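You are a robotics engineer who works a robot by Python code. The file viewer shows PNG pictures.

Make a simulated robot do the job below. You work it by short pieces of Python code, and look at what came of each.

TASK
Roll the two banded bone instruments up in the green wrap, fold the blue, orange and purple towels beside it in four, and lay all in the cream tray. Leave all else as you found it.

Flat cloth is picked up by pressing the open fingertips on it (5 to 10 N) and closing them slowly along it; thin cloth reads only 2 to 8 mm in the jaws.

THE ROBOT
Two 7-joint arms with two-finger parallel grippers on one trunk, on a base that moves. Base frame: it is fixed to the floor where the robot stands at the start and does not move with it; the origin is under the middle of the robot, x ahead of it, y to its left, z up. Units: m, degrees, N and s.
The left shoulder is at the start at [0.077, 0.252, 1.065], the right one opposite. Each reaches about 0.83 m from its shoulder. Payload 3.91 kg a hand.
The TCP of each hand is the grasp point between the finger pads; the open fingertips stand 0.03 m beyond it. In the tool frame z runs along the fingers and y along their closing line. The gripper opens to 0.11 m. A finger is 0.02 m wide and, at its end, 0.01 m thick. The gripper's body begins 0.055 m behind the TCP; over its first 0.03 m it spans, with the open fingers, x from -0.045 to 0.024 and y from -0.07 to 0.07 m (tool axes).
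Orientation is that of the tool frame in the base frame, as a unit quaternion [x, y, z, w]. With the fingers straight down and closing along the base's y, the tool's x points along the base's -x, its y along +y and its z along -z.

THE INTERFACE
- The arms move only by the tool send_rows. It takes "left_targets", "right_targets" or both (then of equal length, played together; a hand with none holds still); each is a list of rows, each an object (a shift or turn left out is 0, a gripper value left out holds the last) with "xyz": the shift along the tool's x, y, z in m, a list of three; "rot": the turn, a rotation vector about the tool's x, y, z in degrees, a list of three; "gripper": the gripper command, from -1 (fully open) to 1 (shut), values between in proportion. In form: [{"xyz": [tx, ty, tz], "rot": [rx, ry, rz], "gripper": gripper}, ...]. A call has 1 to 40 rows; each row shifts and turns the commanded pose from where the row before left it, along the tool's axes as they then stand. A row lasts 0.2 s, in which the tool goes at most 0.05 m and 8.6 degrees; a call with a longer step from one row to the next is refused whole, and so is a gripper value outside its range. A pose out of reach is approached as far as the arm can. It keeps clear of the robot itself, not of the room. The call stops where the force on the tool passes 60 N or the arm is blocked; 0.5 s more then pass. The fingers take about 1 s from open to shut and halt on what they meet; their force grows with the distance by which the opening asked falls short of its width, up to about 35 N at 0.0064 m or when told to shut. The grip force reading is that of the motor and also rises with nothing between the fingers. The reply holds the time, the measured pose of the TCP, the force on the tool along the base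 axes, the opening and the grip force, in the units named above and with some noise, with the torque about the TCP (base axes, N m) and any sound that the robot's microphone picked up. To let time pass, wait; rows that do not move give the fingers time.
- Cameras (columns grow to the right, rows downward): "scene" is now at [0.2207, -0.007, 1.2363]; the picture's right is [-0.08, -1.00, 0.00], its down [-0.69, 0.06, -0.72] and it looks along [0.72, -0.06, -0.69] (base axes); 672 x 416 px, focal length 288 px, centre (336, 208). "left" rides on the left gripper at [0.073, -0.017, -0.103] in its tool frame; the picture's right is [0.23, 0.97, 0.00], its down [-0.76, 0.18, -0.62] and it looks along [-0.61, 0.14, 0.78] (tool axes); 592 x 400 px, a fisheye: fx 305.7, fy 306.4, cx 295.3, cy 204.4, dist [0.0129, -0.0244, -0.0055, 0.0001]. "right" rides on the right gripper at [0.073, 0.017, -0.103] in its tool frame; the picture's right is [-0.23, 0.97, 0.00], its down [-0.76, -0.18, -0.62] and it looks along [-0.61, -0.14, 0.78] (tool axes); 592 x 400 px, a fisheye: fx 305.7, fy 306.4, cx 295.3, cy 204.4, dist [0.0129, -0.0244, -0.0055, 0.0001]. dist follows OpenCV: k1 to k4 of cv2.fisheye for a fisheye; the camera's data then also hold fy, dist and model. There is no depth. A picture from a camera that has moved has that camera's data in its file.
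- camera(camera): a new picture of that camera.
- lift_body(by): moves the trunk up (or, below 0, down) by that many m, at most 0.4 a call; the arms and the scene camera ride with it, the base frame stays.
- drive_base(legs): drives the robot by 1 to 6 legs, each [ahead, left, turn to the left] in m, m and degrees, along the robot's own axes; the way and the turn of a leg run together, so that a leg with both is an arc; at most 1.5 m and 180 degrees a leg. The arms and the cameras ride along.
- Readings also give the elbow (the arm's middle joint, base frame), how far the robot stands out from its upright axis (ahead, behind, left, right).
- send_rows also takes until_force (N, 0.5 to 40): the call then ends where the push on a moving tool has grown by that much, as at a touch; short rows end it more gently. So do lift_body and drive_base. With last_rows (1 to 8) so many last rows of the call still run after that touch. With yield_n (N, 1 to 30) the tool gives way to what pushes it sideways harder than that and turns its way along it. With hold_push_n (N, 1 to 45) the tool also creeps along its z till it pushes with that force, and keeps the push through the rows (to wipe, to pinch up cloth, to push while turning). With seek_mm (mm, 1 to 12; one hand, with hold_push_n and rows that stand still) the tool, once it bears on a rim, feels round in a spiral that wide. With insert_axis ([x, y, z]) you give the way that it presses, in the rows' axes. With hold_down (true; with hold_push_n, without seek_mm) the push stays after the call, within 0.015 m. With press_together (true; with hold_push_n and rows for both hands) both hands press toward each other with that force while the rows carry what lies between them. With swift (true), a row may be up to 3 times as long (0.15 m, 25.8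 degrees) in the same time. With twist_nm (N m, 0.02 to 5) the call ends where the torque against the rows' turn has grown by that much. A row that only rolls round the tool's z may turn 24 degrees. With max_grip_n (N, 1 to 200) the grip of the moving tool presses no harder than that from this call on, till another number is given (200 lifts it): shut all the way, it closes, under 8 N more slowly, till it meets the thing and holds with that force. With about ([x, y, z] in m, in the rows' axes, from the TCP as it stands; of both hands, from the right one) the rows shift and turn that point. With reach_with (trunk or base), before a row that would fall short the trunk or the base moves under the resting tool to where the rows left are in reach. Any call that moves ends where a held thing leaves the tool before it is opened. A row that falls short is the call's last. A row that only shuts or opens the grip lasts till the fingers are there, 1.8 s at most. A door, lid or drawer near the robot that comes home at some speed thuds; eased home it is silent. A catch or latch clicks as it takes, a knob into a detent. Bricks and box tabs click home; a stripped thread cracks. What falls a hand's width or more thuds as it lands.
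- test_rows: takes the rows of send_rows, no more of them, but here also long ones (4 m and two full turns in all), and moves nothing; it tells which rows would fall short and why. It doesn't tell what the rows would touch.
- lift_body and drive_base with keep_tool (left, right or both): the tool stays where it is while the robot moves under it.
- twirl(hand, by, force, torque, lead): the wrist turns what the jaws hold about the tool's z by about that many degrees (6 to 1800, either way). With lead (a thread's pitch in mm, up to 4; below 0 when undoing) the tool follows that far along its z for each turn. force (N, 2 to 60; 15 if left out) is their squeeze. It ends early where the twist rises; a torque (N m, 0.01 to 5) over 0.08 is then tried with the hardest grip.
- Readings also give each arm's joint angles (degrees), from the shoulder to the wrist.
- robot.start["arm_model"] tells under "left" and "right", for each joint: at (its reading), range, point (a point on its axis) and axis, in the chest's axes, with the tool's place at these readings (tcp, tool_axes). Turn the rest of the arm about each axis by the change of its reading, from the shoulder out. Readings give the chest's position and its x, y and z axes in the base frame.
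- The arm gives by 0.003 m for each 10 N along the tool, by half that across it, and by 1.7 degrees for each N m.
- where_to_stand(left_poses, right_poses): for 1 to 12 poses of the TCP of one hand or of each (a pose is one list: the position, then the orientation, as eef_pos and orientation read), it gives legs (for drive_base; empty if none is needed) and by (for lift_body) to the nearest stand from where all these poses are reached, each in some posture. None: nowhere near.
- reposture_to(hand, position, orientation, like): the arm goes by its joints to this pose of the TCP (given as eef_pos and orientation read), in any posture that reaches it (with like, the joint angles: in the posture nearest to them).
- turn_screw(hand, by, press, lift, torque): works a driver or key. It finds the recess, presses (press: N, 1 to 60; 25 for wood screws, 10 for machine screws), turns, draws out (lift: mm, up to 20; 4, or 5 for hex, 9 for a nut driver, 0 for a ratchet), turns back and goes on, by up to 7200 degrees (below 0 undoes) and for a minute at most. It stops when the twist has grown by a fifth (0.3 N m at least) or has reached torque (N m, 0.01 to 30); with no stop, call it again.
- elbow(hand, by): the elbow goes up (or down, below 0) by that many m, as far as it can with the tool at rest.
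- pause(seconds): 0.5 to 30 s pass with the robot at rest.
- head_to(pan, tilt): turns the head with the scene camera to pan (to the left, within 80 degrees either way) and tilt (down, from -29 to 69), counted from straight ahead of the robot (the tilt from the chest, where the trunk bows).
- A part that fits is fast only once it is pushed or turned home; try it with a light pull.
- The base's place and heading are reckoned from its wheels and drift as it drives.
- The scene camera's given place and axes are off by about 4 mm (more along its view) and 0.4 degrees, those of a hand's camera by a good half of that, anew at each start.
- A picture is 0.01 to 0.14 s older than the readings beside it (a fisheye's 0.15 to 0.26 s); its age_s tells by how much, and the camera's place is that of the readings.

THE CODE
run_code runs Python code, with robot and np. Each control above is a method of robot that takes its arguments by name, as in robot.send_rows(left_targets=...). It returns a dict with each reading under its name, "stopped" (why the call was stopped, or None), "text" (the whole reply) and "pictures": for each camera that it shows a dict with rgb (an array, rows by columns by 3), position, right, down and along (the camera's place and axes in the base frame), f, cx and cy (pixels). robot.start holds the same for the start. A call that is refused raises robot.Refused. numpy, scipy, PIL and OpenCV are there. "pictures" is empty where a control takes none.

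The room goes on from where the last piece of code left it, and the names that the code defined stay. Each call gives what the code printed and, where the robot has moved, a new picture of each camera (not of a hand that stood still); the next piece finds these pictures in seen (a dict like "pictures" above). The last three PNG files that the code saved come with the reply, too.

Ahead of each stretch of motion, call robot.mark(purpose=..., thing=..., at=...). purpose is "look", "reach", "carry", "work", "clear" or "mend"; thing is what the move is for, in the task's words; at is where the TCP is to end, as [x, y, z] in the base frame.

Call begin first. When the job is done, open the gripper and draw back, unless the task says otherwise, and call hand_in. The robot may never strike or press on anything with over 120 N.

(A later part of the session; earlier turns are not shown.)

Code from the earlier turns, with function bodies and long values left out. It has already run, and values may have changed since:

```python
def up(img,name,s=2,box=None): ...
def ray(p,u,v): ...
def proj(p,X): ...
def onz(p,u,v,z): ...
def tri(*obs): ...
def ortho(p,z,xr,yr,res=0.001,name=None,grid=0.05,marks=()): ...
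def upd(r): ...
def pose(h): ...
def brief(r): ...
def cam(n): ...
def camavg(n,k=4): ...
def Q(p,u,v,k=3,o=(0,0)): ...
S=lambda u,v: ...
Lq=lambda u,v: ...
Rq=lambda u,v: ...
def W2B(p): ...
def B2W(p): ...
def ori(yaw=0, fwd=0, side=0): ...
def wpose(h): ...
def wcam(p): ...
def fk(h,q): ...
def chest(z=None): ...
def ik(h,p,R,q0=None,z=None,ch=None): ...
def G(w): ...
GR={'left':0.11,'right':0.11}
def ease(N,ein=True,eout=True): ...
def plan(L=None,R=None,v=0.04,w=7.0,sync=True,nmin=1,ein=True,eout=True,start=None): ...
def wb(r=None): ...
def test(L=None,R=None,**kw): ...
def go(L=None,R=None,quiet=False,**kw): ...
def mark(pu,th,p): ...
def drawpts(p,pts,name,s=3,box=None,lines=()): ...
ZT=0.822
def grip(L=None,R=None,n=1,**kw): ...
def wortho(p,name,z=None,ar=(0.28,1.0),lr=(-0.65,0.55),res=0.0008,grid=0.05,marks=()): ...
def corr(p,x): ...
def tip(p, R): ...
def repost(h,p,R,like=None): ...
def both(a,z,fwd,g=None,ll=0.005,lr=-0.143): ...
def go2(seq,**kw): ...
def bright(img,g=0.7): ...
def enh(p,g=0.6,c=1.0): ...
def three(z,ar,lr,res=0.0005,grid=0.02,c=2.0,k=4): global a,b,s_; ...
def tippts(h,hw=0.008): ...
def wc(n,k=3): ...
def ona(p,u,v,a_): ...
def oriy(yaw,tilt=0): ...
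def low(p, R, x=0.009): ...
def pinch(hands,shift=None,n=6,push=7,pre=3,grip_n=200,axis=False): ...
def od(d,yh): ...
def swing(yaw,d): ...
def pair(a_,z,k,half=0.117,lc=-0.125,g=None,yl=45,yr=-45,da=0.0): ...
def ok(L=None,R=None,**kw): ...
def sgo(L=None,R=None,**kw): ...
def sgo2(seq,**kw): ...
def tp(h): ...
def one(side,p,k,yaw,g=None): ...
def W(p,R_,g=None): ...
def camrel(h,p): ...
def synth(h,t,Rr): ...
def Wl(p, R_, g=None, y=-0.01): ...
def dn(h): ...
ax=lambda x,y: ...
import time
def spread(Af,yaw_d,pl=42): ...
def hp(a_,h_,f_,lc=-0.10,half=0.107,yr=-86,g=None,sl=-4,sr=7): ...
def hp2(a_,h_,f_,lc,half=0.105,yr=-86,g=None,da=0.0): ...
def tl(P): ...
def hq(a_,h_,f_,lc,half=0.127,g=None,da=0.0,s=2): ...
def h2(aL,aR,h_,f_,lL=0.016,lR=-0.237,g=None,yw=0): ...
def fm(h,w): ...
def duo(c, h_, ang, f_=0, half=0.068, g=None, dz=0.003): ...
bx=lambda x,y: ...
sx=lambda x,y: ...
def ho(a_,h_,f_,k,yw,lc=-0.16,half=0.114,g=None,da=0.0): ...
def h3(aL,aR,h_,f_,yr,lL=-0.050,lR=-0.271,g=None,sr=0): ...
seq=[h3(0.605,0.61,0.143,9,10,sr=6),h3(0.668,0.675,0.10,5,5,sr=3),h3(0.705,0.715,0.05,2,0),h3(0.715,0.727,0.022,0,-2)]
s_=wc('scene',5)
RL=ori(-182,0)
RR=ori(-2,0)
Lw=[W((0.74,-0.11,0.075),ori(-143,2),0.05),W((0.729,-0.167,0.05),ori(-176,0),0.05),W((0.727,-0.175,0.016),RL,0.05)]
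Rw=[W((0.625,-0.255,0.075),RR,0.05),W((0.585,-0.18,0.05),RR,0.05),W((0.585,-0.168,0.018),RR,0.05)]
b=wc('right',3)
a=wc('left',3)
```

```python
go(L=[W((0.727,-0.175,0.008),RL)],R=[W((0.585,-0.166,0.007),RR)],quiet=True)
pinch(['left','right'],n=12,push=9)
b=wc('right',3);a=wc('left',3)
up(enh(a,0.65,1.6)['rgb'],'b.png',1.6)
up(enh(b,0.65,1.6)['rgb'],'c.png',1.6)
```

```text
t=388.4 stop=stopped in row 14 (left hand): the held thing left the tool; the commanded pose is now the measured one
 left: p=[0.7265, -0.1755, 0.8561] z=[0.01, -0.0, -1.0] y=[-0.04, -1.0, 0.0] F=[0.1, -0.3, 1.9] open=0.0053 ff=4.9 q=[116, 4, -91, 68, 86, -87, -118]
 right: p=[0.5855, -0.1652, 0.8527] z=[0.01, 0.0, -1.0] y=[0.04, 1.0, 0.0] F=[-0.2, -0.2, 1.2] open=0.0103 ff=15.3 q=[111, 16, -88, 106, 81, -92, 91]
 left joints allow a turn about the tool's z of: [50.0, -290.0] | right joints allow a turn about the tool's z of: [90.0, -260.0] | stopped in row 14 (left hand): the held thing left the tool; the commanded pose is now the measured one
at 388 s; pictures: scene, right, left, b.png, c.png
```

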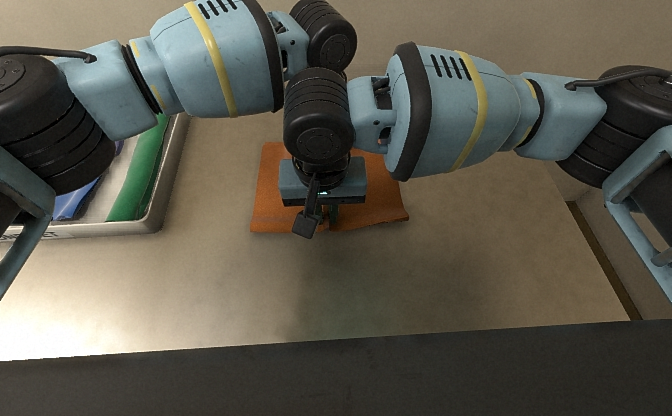

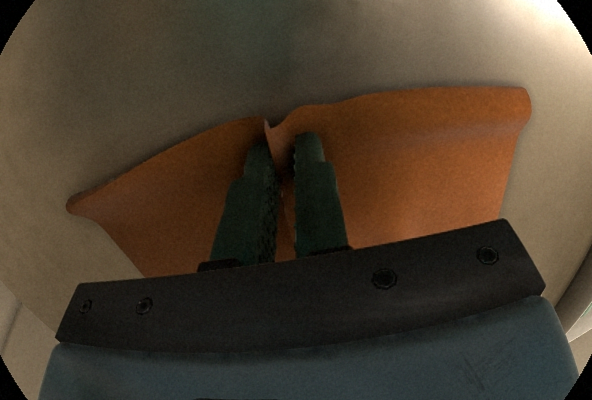

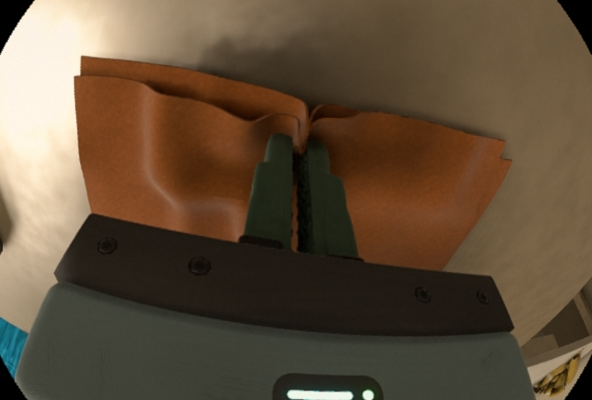

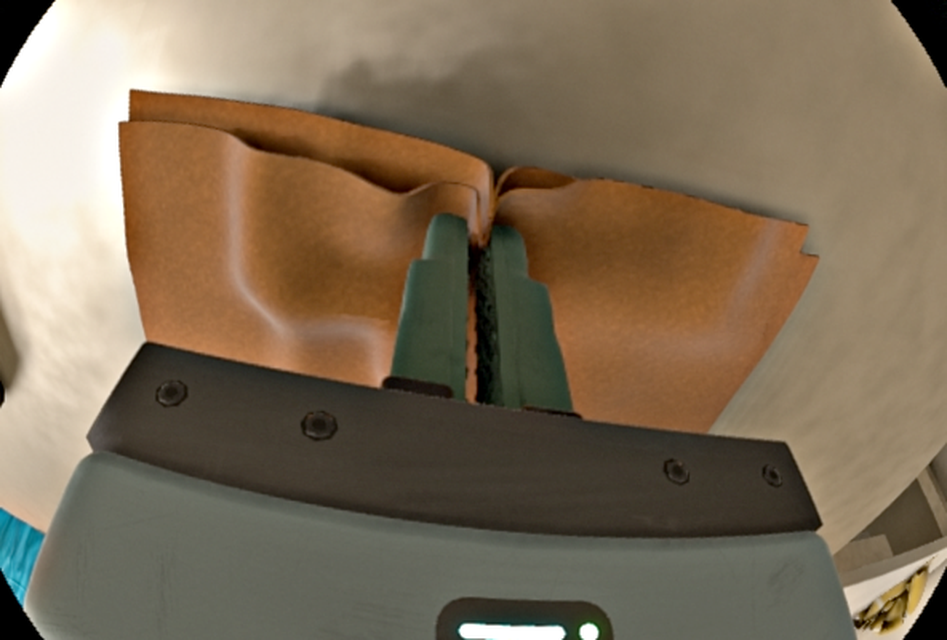

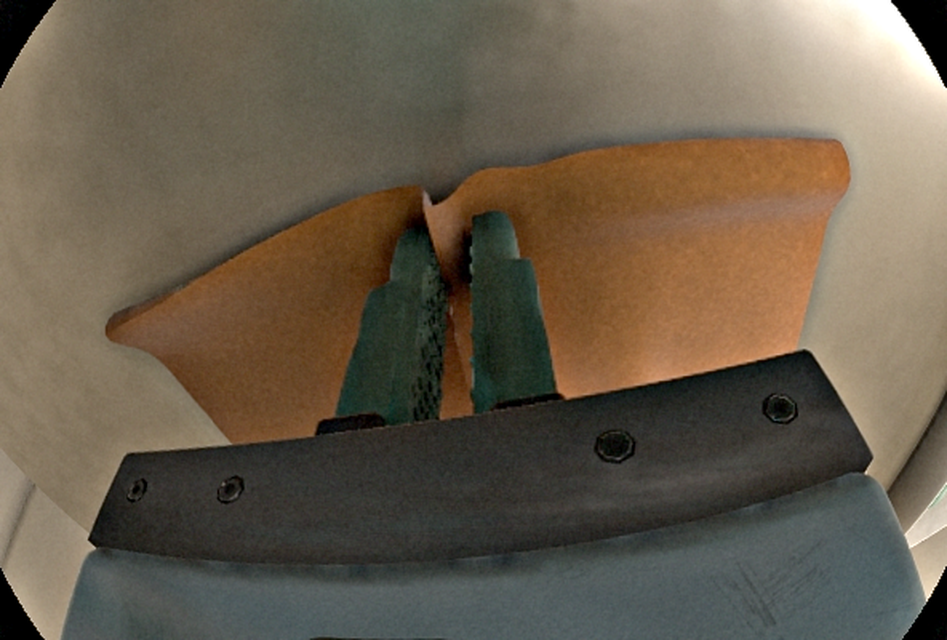

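```python
rows=[{'gripper':G(0.004)},{'gripper':1.0},{'gripper':1.0}]
r=upd(robot.send_rows(left_targets=[{'gripper':1.0}]*3,right_targets=rows,max_grip_n=200));GR['left']=0.0;GR['right']=0.0;wb()
b=wc('right',3);a=wc('left',3)
up(enh(a,0.65,1.6)['rgb'],'b.png',4,(200,60,400,260))
up(enh(b,0.65,1.6)['rgb'],'c.png',4,(180,60,380,260))
```

```text
t=394.8 stop=None
 left: p=[0.7263, -0.1757, 0.856] z=[0.01, -0.0, -1.0] y=[-0.04, -1.0, 0.0] F=[0.0, -0.1, 2.4] open=0.0053 ff=5.2 q=[116, 4, -91, 68, 86, -87, -118]
 right: p=[0.5854, -0.1652, 0.8529] z=[0.01, 0.0, -1.0] y=[0.03, 1.0, 0.0] F=[0.8, -0.4, 2.6] open=0.0041 ff=34.8 q=[111, 16, -88, 106, 80, -92, 91]
 left joints allow a turn about the tool's z of: [50.0, -290.0] | right joints allow a turn about the tool's z of: [90.0, -260.0]
at 395 s; pictures: scene, right, b.png, c.png
```

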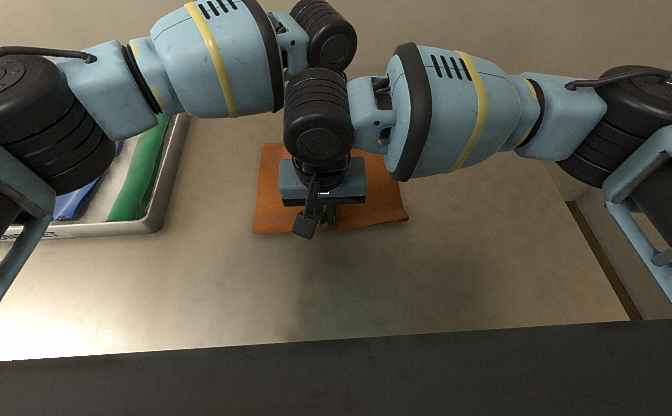

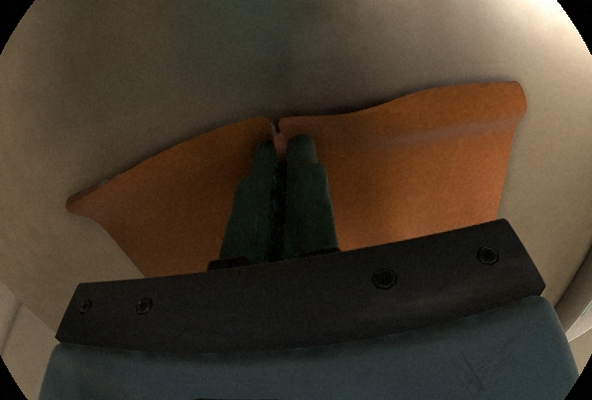

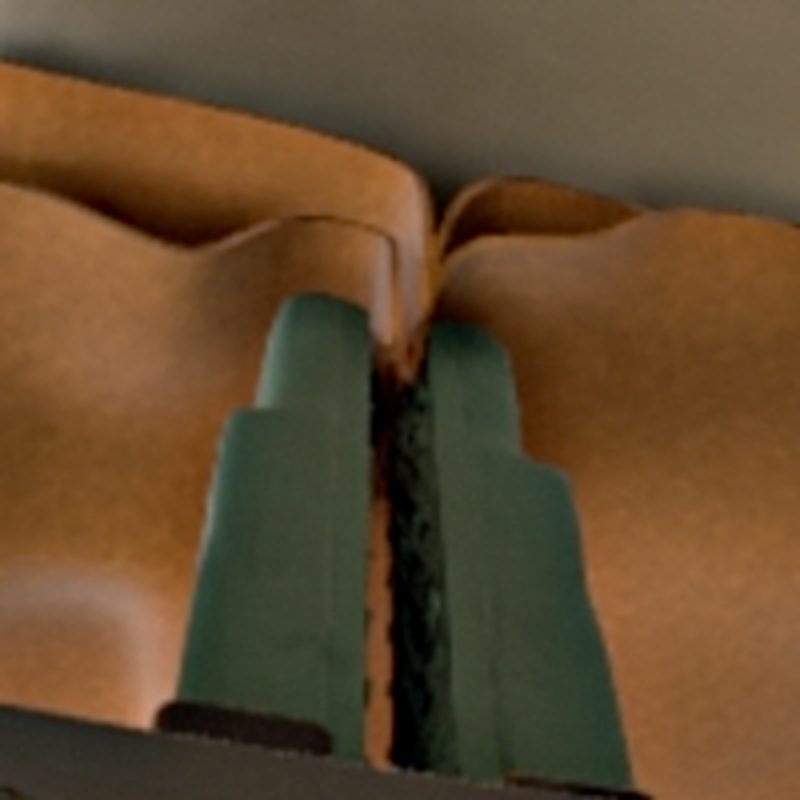

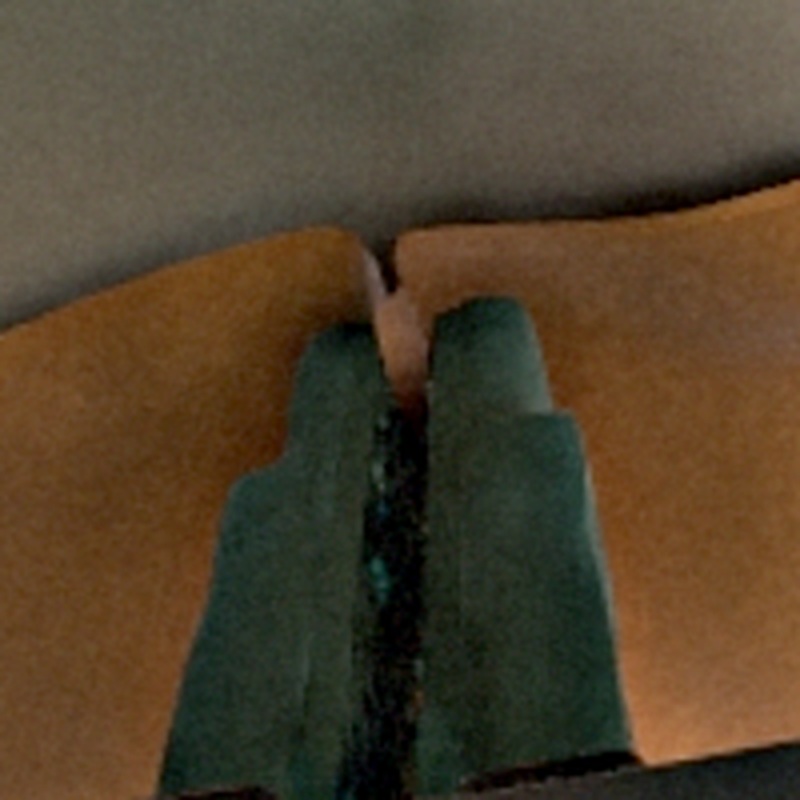

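```python
mark('work','orange towel',[0.72,-0.175,ZT+0.16])
cL=tp('left');cR=tp('right');c0=(cL[:2]+cR[:2])/2;hf=np.linalg.norm(cL[:2]-cR[:2])/2;an=np.degrees(np.arctan2(cL[0]-cR[0],cL[1]-cR[1]));print(c0,hf,an)
def duo2(c,h_,ang,f_=0,g=None):
    u=np.array([np.sin(np.radians(ang)),np.cos(np.radians(ang))]);c=np.array(c);fr=ang/an
    off=np.array([0.004,0.004])*(1-fr)
    return W((*(c+u*hf),h_+0.0015),ori(-90-92*fr,f_),g),W((*(c-u*hf+off),h_-0.0015),ori(90-92*fr,f_),g)
sgo2([duo2(c0,0.04,an),duo2(c0,0.125,an)],v=0.025)
b=wc('right',3);a=wc('left',3)
up(enh(a,0.65,1.6)['rgb'],'b.png',2)
up(enh(b,0.65,1.6)['rgb'],'c.png',2)
```

```text
[ 0.65618604 -0.17045923] 0.0705986418660359 94.31831375718772
t=396.9 stop=None
 left: p=[0.7271, -0.1751, 0.9779] z=[-0.0, 0.0, -1.0] y=[-0.04, -1.0, -0.0] F=[-0.1, -0.1, -1.1] open=0.005 ff=3.8 q=[126, 4, -86, 66, 94, -97, -119]
 right: p=[0.5861, -0.165, 0.9746] z=[-0.01, -0.0, -1.0] y=[0.03, 1.0, -0.0] F=[-0.1, -0.4, -0.3] open=0.0041 ff=35.2 q=[124, 15, -82, 104, 96, -98, 91]
 left joints allow a turn about the tool's z of: [50.0, -290.0] | right joints allow a turn about the tool's z of: [80.0, -260.0]
at 398 s; pictures: scene, right, left, b.png, c.png
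```

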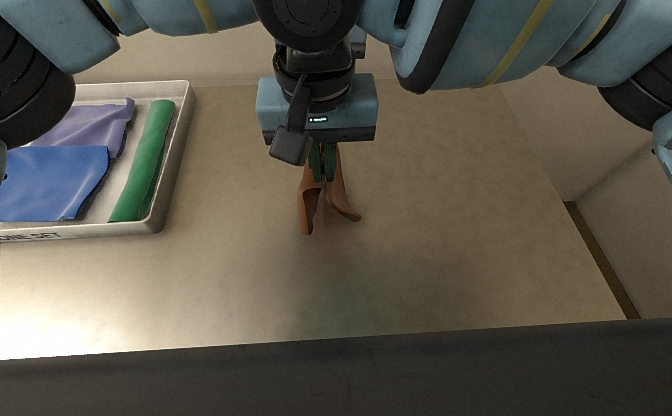

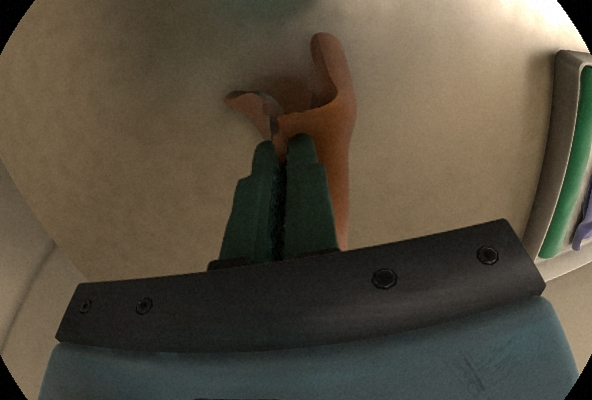

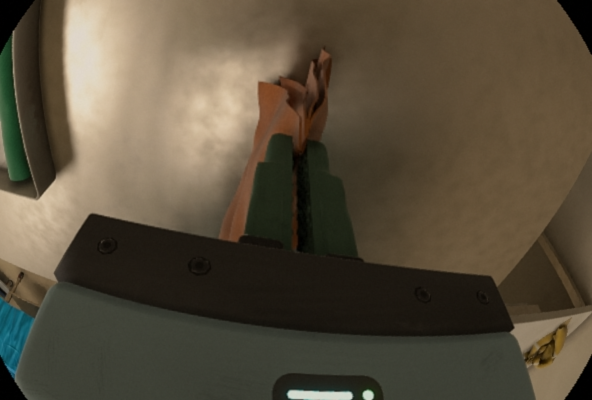

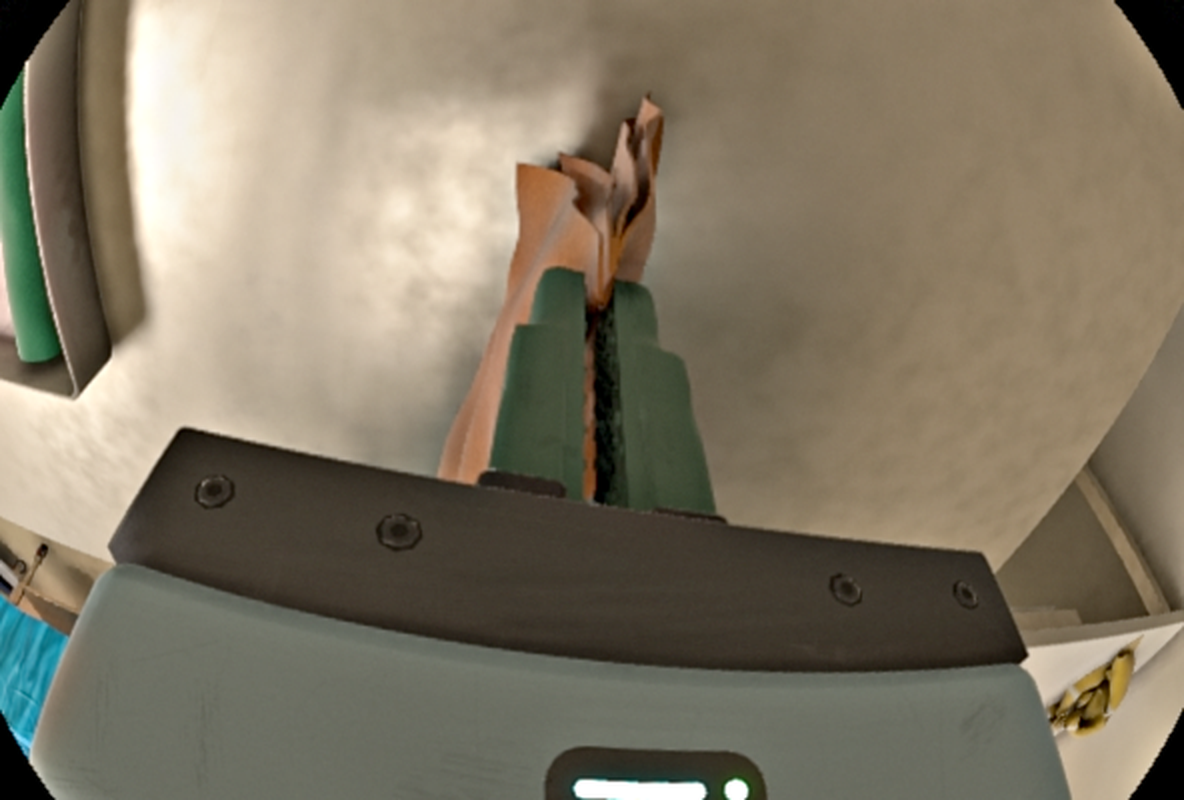

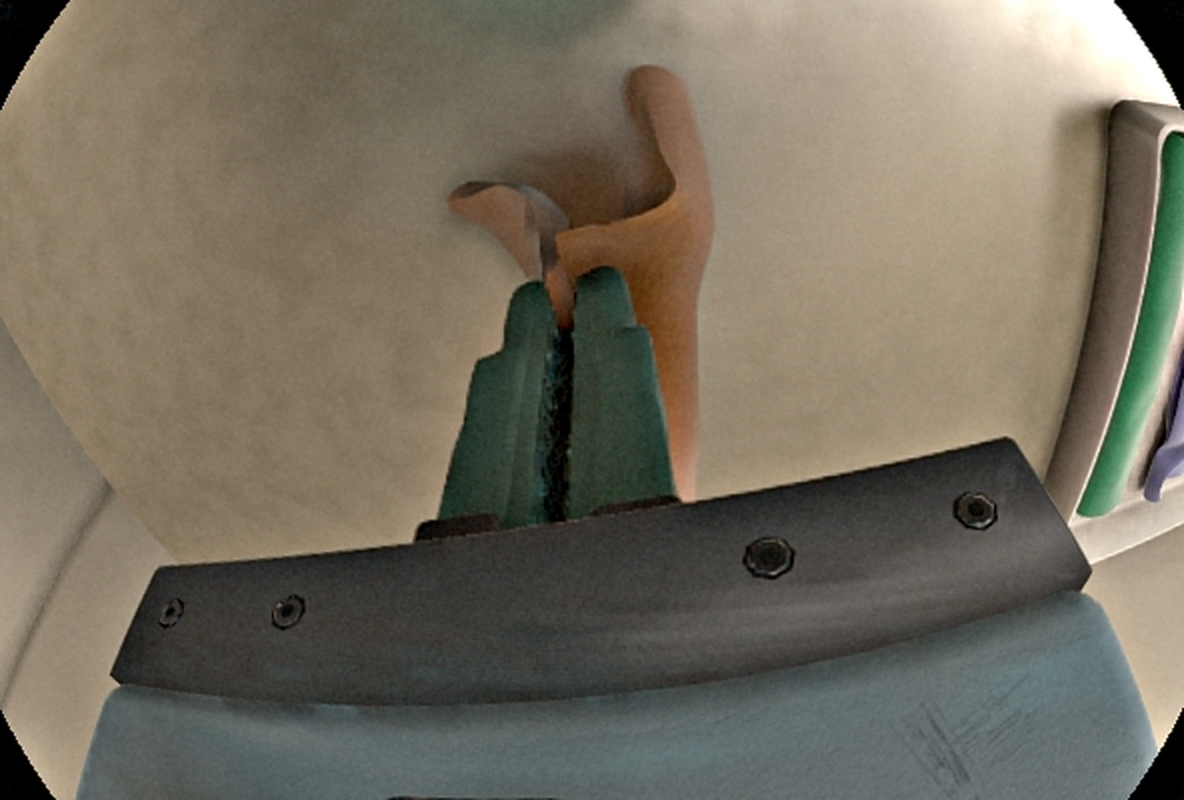

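```python
mark('carry','orange towel',[0.53,-0.08,ZT+0.19])
seq=[duo2((0.635,-0.165),0.158,76),duo2((0.585,-0.155),0.16,38,3),duo2((0.54,-0.15),0.158,0,6)]
sgo2(seq,v=0.03)
mark('carry','orange towel',[0.515,0.31,ZT+0.19])
r=upd(robot.drive_base(legs=[[-0.03,0.395,0]]));wb()
print([l for l in r['text'].split('\n') if l.startswith(('robot x',))])
time.sleep(1.5)
s_=wc('scene',4);b=wc('right',3);a=wc('left',3)
up(enh(s_,0.7,1.4)['rgb'],'a.png',2)
up(enh(a,0.65,1.6)['rgb'],'b.png',2)
up(enh(b,0.65,1.6)['rgb'],'c.png',2)
```

```text
t=401.3 stop=None
 left: p=[0.5369, -0.0806, 1.0117] z=[0.1, 0.0, -0.99] y=[0.99, -0.0, 0.1] F=[0.3, -0.2, -0.3] open=0.0038 ff=34.7 q=[135, 29, -84, 124, 102, -94, 7]
 right: p=[0.5411, -0.2165, 1.0074] z=[0.11, 0.0, -0.99] y=[-0.99, 0.0, -0.11] F=[-0.2, -0.2, -0.1] open=0.0038 ff=34.9 q=[129, 24, -79, 122, 98, -99, 8]
 left joints allow a turn about the tool's z of: [180.0, -170.0] | right joints allow a turn about the tool's z of: [180.0, -180.0]
t=405.8 stop=None
 left: p=[0.5143, 0.3095, 1.0112] z=[0.1, 0.0, -0.99] y=[0.99, -0.01, 0.1] F=[0.4, 0.0, -0.3] open=0.0038 ff=34.2 q=[135, 29, -84, 124, 102, -94, 7]
 right: p=[0.5174, 0.1732, 1.0072] z=[0.11, 0.0, -0.99] y=[-0.99, 0.01, -0.11] F=[-0.5, -0.3, -0.3] open=0.0038 ff=35.9 q=[129, 24, -79, 122, 98, -99, 8]
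['robot x, y, heading: [0.3657, -0.0446, 6.8]']
at 406 s; pictures: scene, right, left, a.png, b.png, c.png
```

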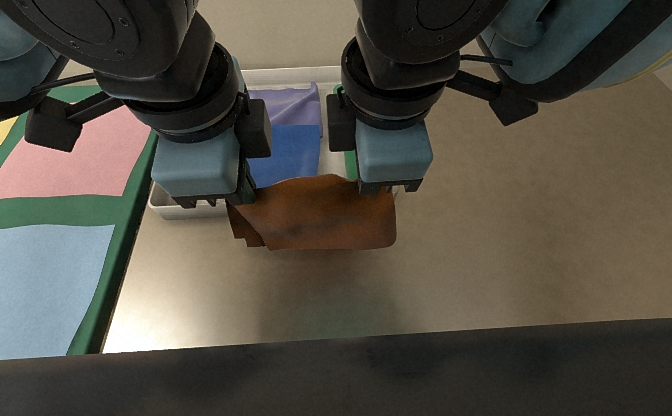

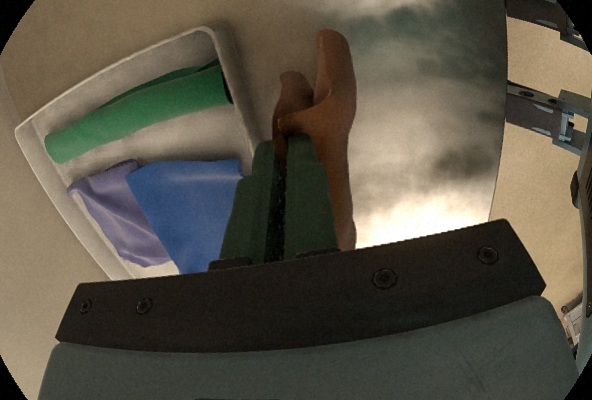

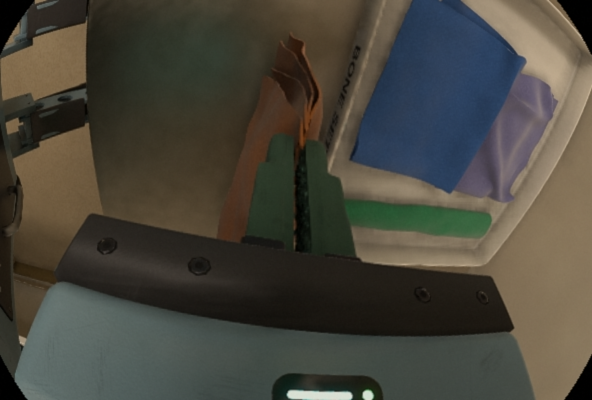

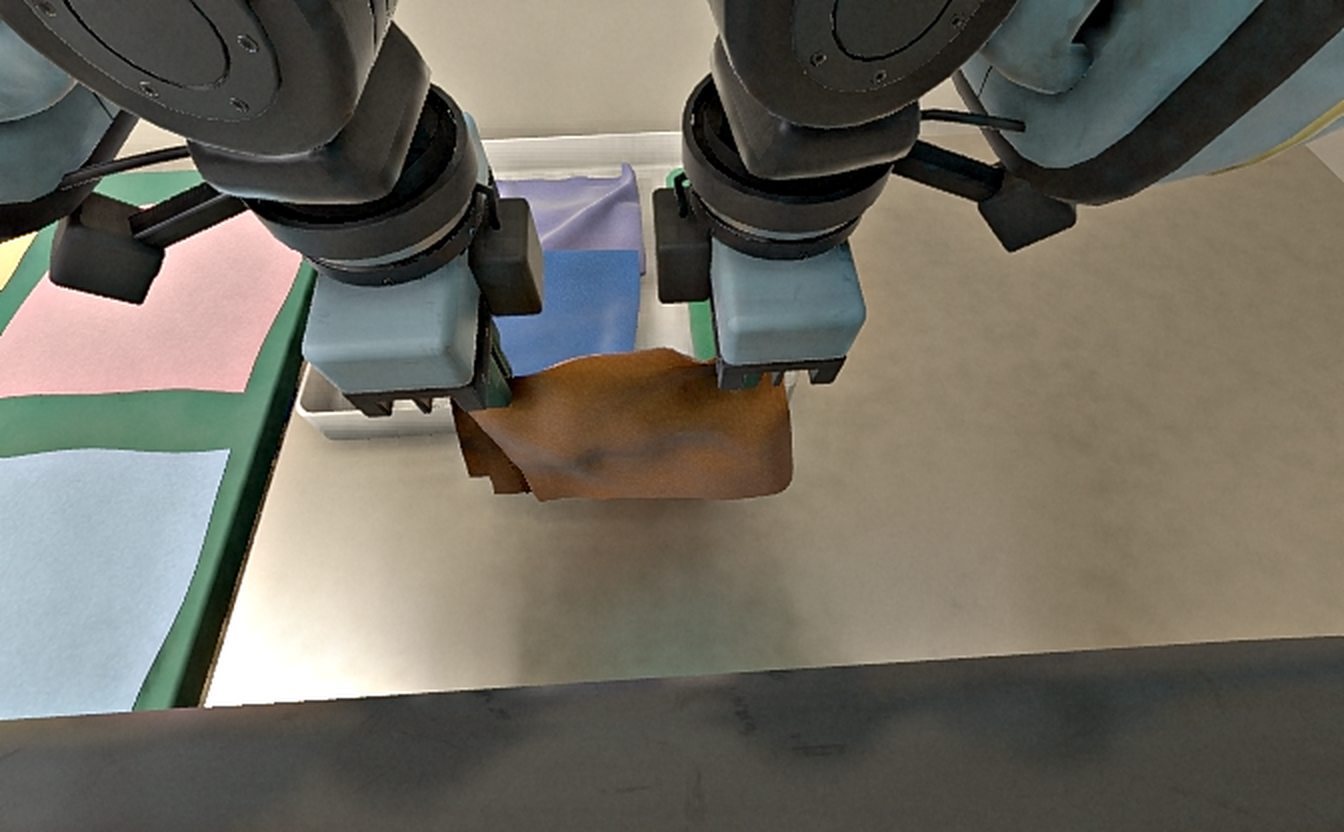

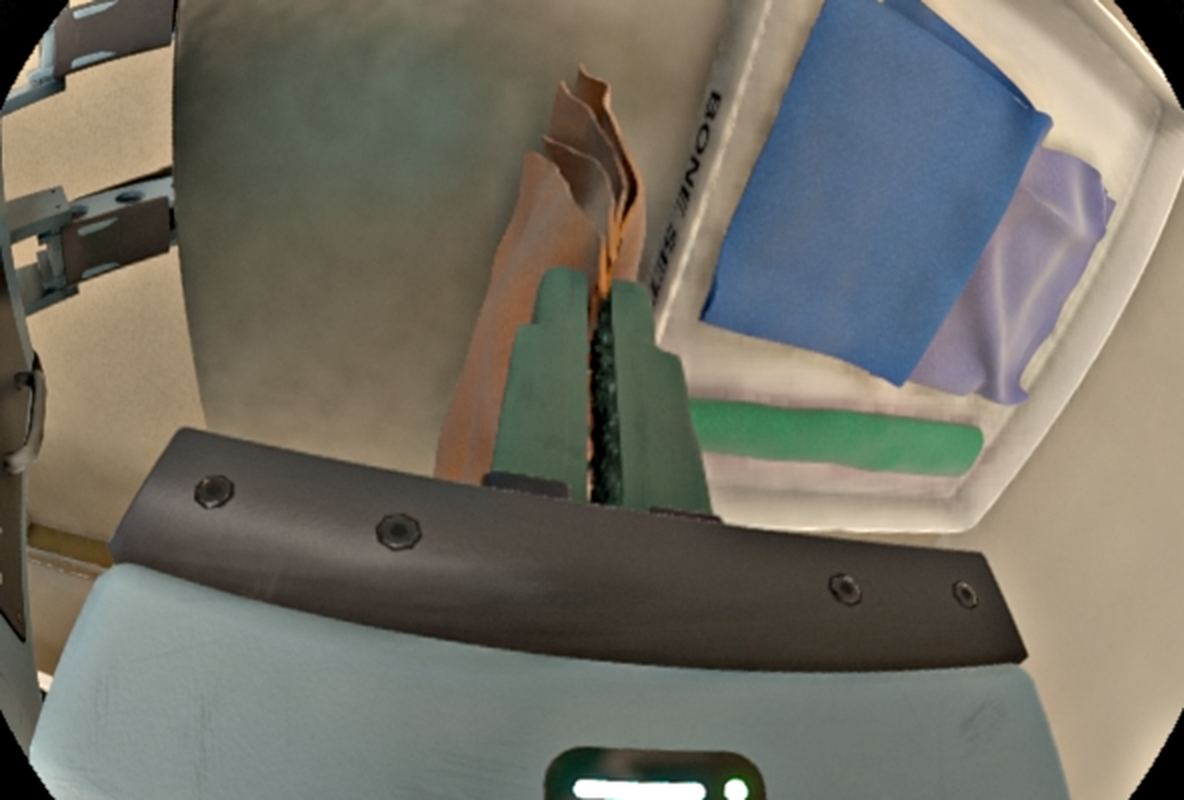

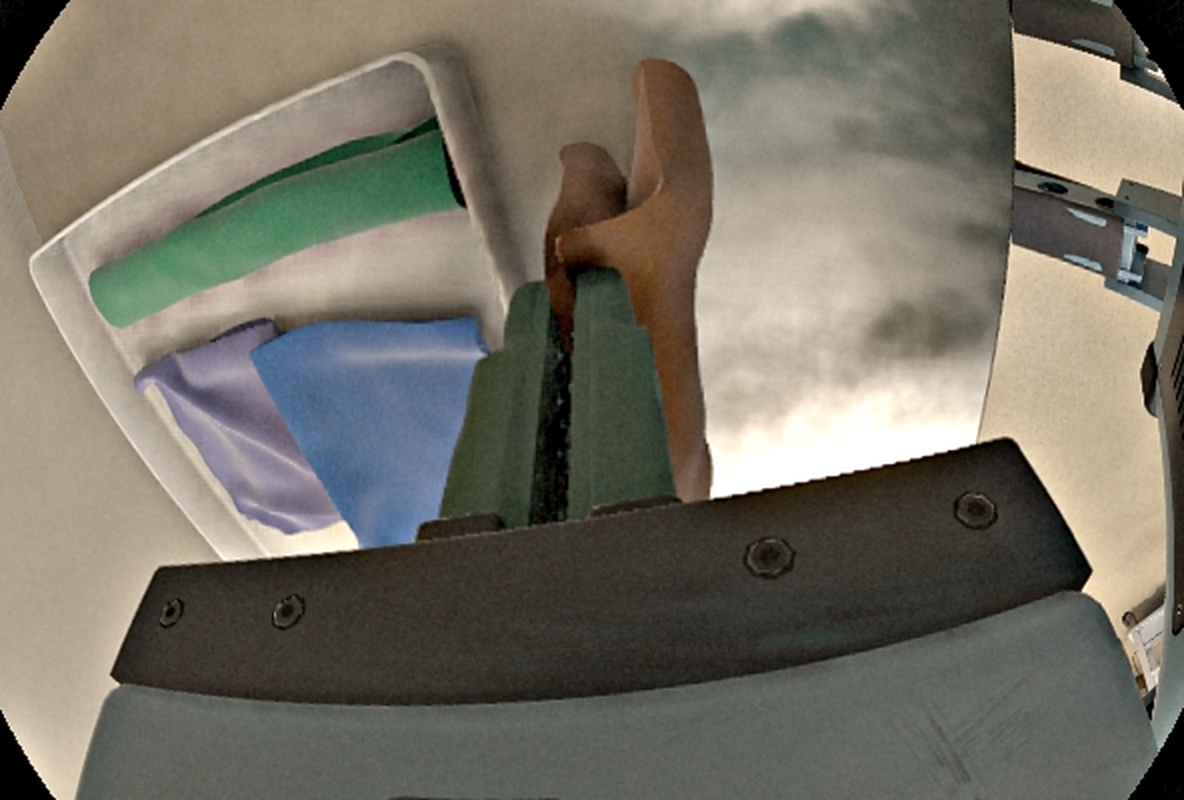

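```python
s_=wc('scene',8);b=wc('right',5);a=wc('left',6)
up(enh(s_,0.55,2.0)['rgb'],'a.png',6,(210,150,420,270))
up(enh(a,0.55,2.0)['rgb'],'b.png',6,(210,20,350,180))
for sp in[(234,238.5),(247.5,246.5),(270,250)]:
    print(sp,[tri((s_,*sp),(a,q[0]/2,q[1]/2)) for q in[(582,66),(560,82),(545,138),(528,153)]])
print('near spine end',tri((s_,395,243),(b,330,31)))
```

```text
(234, 238.5) [(array([0.5162, 0.3543, 0.863 ]), [0.0006, 0.0006]), (array([0.5078, 0.3485, 0.8803]), [0.0008, 0.0008]), (array([0.4997, 0.3362, 0.9082]), [0.005, 0.005]), (array([0.4946, 0.3327, 0.9185]), [0.0049, 0.0049])]
(247.5, 246.5) [(array([0.5224, 0.3481, 0.8145]), [0.0016, 0.0016]), (array([0.5121, 0.3416, 0.8376]), [0.0018, 0.0018]), (array([0.5024, 0.3277, 0.8735]), [0.0051, 0.0051]), (array([0.4964, 0.324 , 0.8867]), [0.0049, 0.0049])]
(270, 250) [(array([0.5376, 0.3328, 0.7401]), [0.0111, 0.0111]), (array([0.5239, 0.3257, 0.7734]), [0.0106, 0.0106]), (array([0.5121, 0.3103, 0.8186]), [0.0013, 0.0013]), (array([0.5043, 0.3065, 0.8372]), [0.0012, 0.0012])]
near spine end (array([0.4881, 0.127 , 0.8811]), [0.0053, 0.0053])
at 406 s; pictures: a.png, b.png
```

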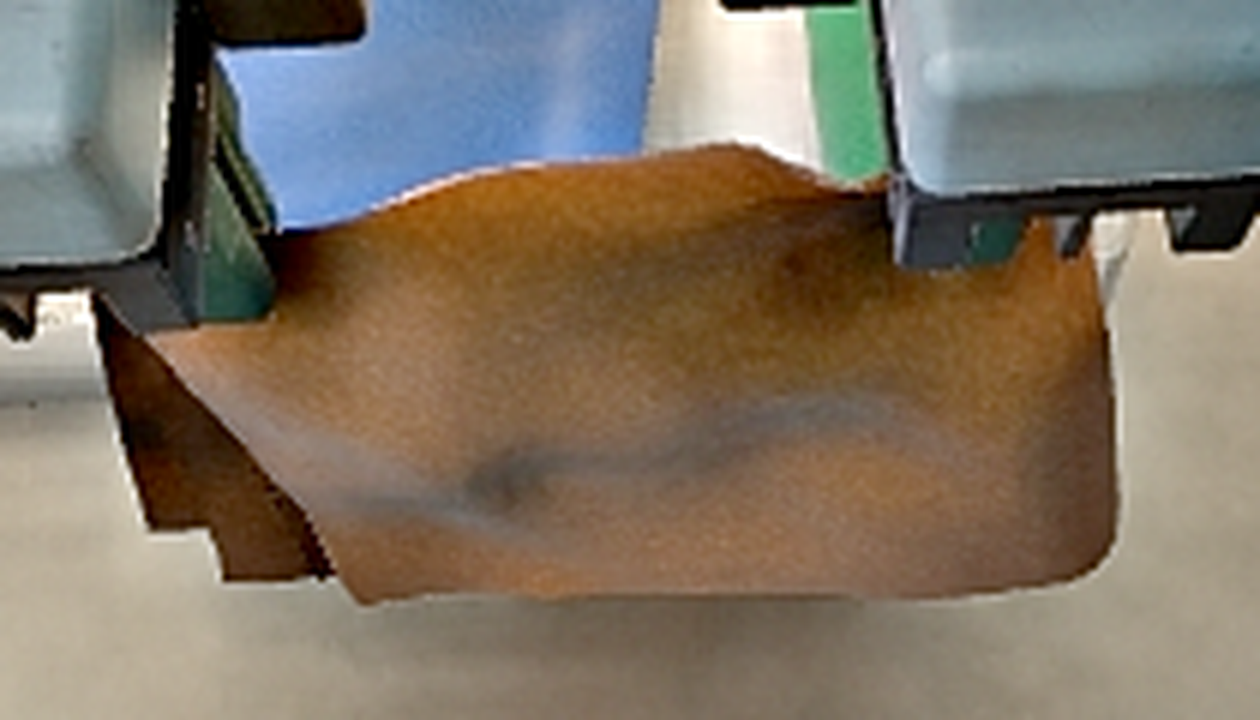

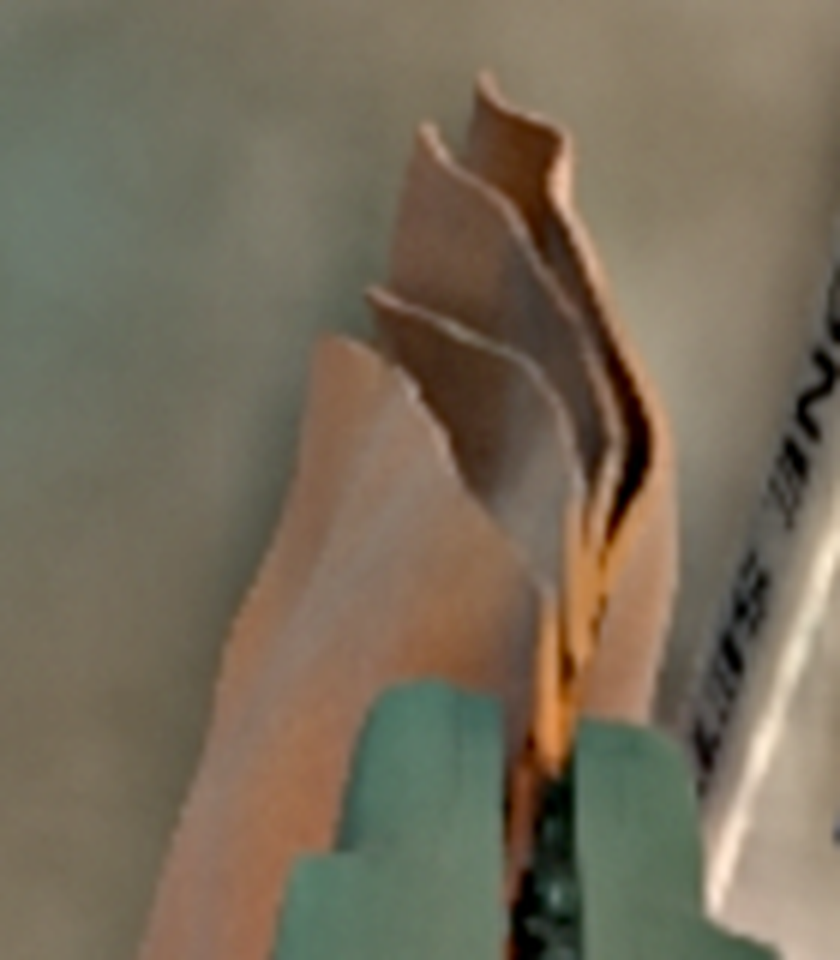

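```python
wortho(enh(a,0.7,1.6),'b.png',z=ZT+0.045,ar=(0.45,0.95),lr=(0.05,0.55),res=0.0006,grid=0.02)
wortho(enh(b,0.7,1.6),'c.png',z=ZT+0.045,ar=(0.45,0.95),lr=(0.05,0.55),res=0.0006,grid=0.02)
print('blue spine R',tri((a,450,193),(b,125,175)),'near R',tri((a,350,160),(b,239,159)))
```

```text
blue spine R (array([0.7511, 0.2243, 0.8563]), [0.0025, 0.0025]) near R (array([0.6068, 0.24  , 0.8476]), [0.0009, 0.0009])
at 406 s; pictures: b.png, c.png
```

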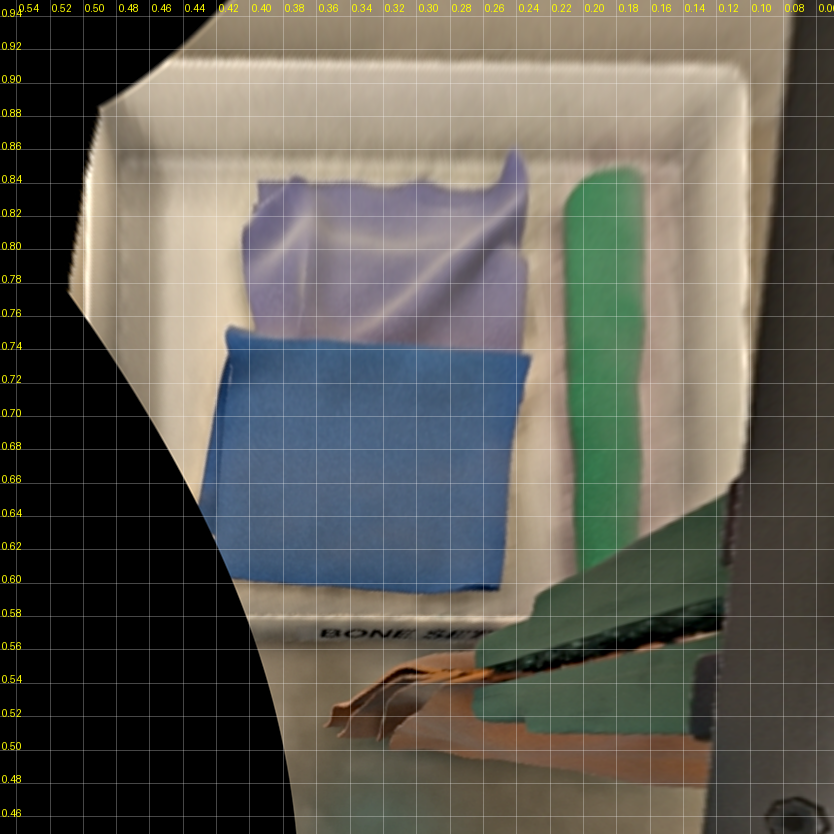

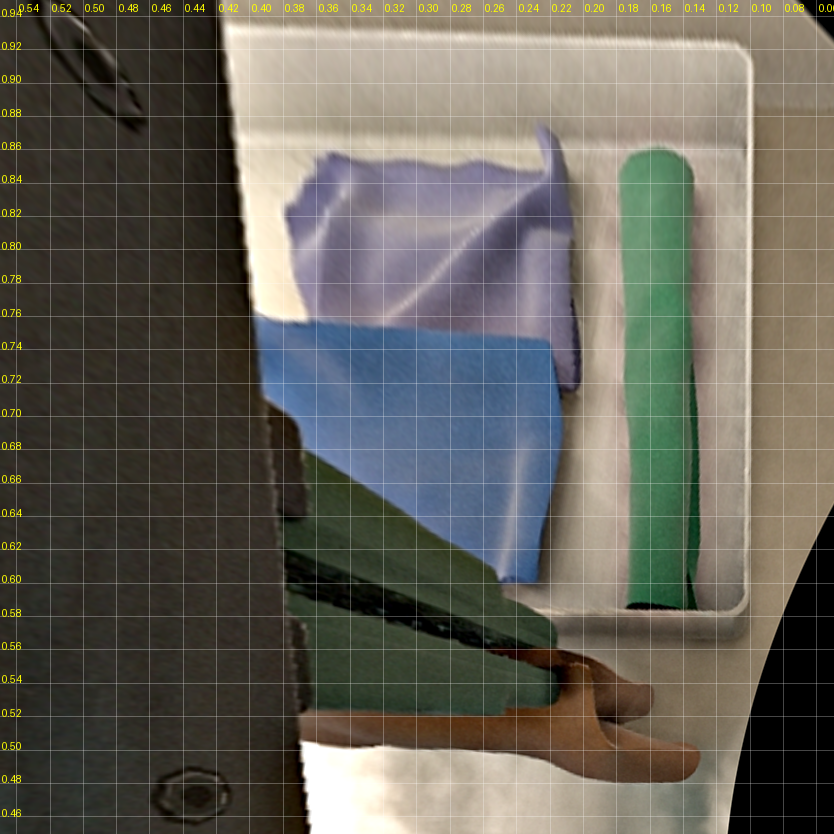

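```python
mark('carry','orange towel',[0.73,0.415,ZT+0.068])
def duo3(c,h_,f_=0,g=None,hh=0.0715):
    return W((c[0],c[1]+hh,h_+0.001),ori(-90,f_),g),W((c[0]+0.004,c[1]-hh,h_-0.001),ori(90,f_),g)
seq=[duo3((0.522,0.305),0.15,6),duo3((0.548,0.338),0.137,6),duo3((0.60,0.342),0.125,5),duo3((0.655,0.342),0.098,3),duo3((0.70,0.342),0.068,1),duo3((0.724,0.342),0.048,0),duo3((0.729,0.342),0.041,0)]
sgo2(seq,v=0.022)
time.sleep(0.7)
s_=wc('scene',4);b=wc('right',3);a=wc('left',3)
wortho(enh(s_,0.7,1.8),'a.png',z=ZT+0.025,ar=(0.52,0.95),lr=(0.08,0.52),res=0.0005,grid=0.02)
up(enh(a,0.65,1.6)['rgb'],'b.png',2)
up(enh(b,0.65,1.6)['rgb'],'c.png',2)
```

```text
t=409.7 stop=None
 left: p=[0.7285, 0.413, 0.8942] z=[0.0, 0.0, -1.0] y=[1.0, 0.0, 0.0] F=[0.4, -1.9, 0.1] open=0.0038 ff=34.6 q=[121, 32, -92, 82, 90, -89, -39]
 right: p=[0.7328, 0.2704, 0.8918] z=[0.0, 0.0, -1.0] y=[-1.0, 0.0, -0.0] F=[-0.3, 1.5, 0.0] open=0.0038 ff=35.1 q=[119, -5, -88, 51, 88, -90, -35]
 left joints allow a turn about the tool's z of: [130.0, -210.0] | right joints allow a turn about the tool's z of: [200.0, -130.0]
at 410 s; pictures: scene, right, left, a.png, b.png, c.png
```

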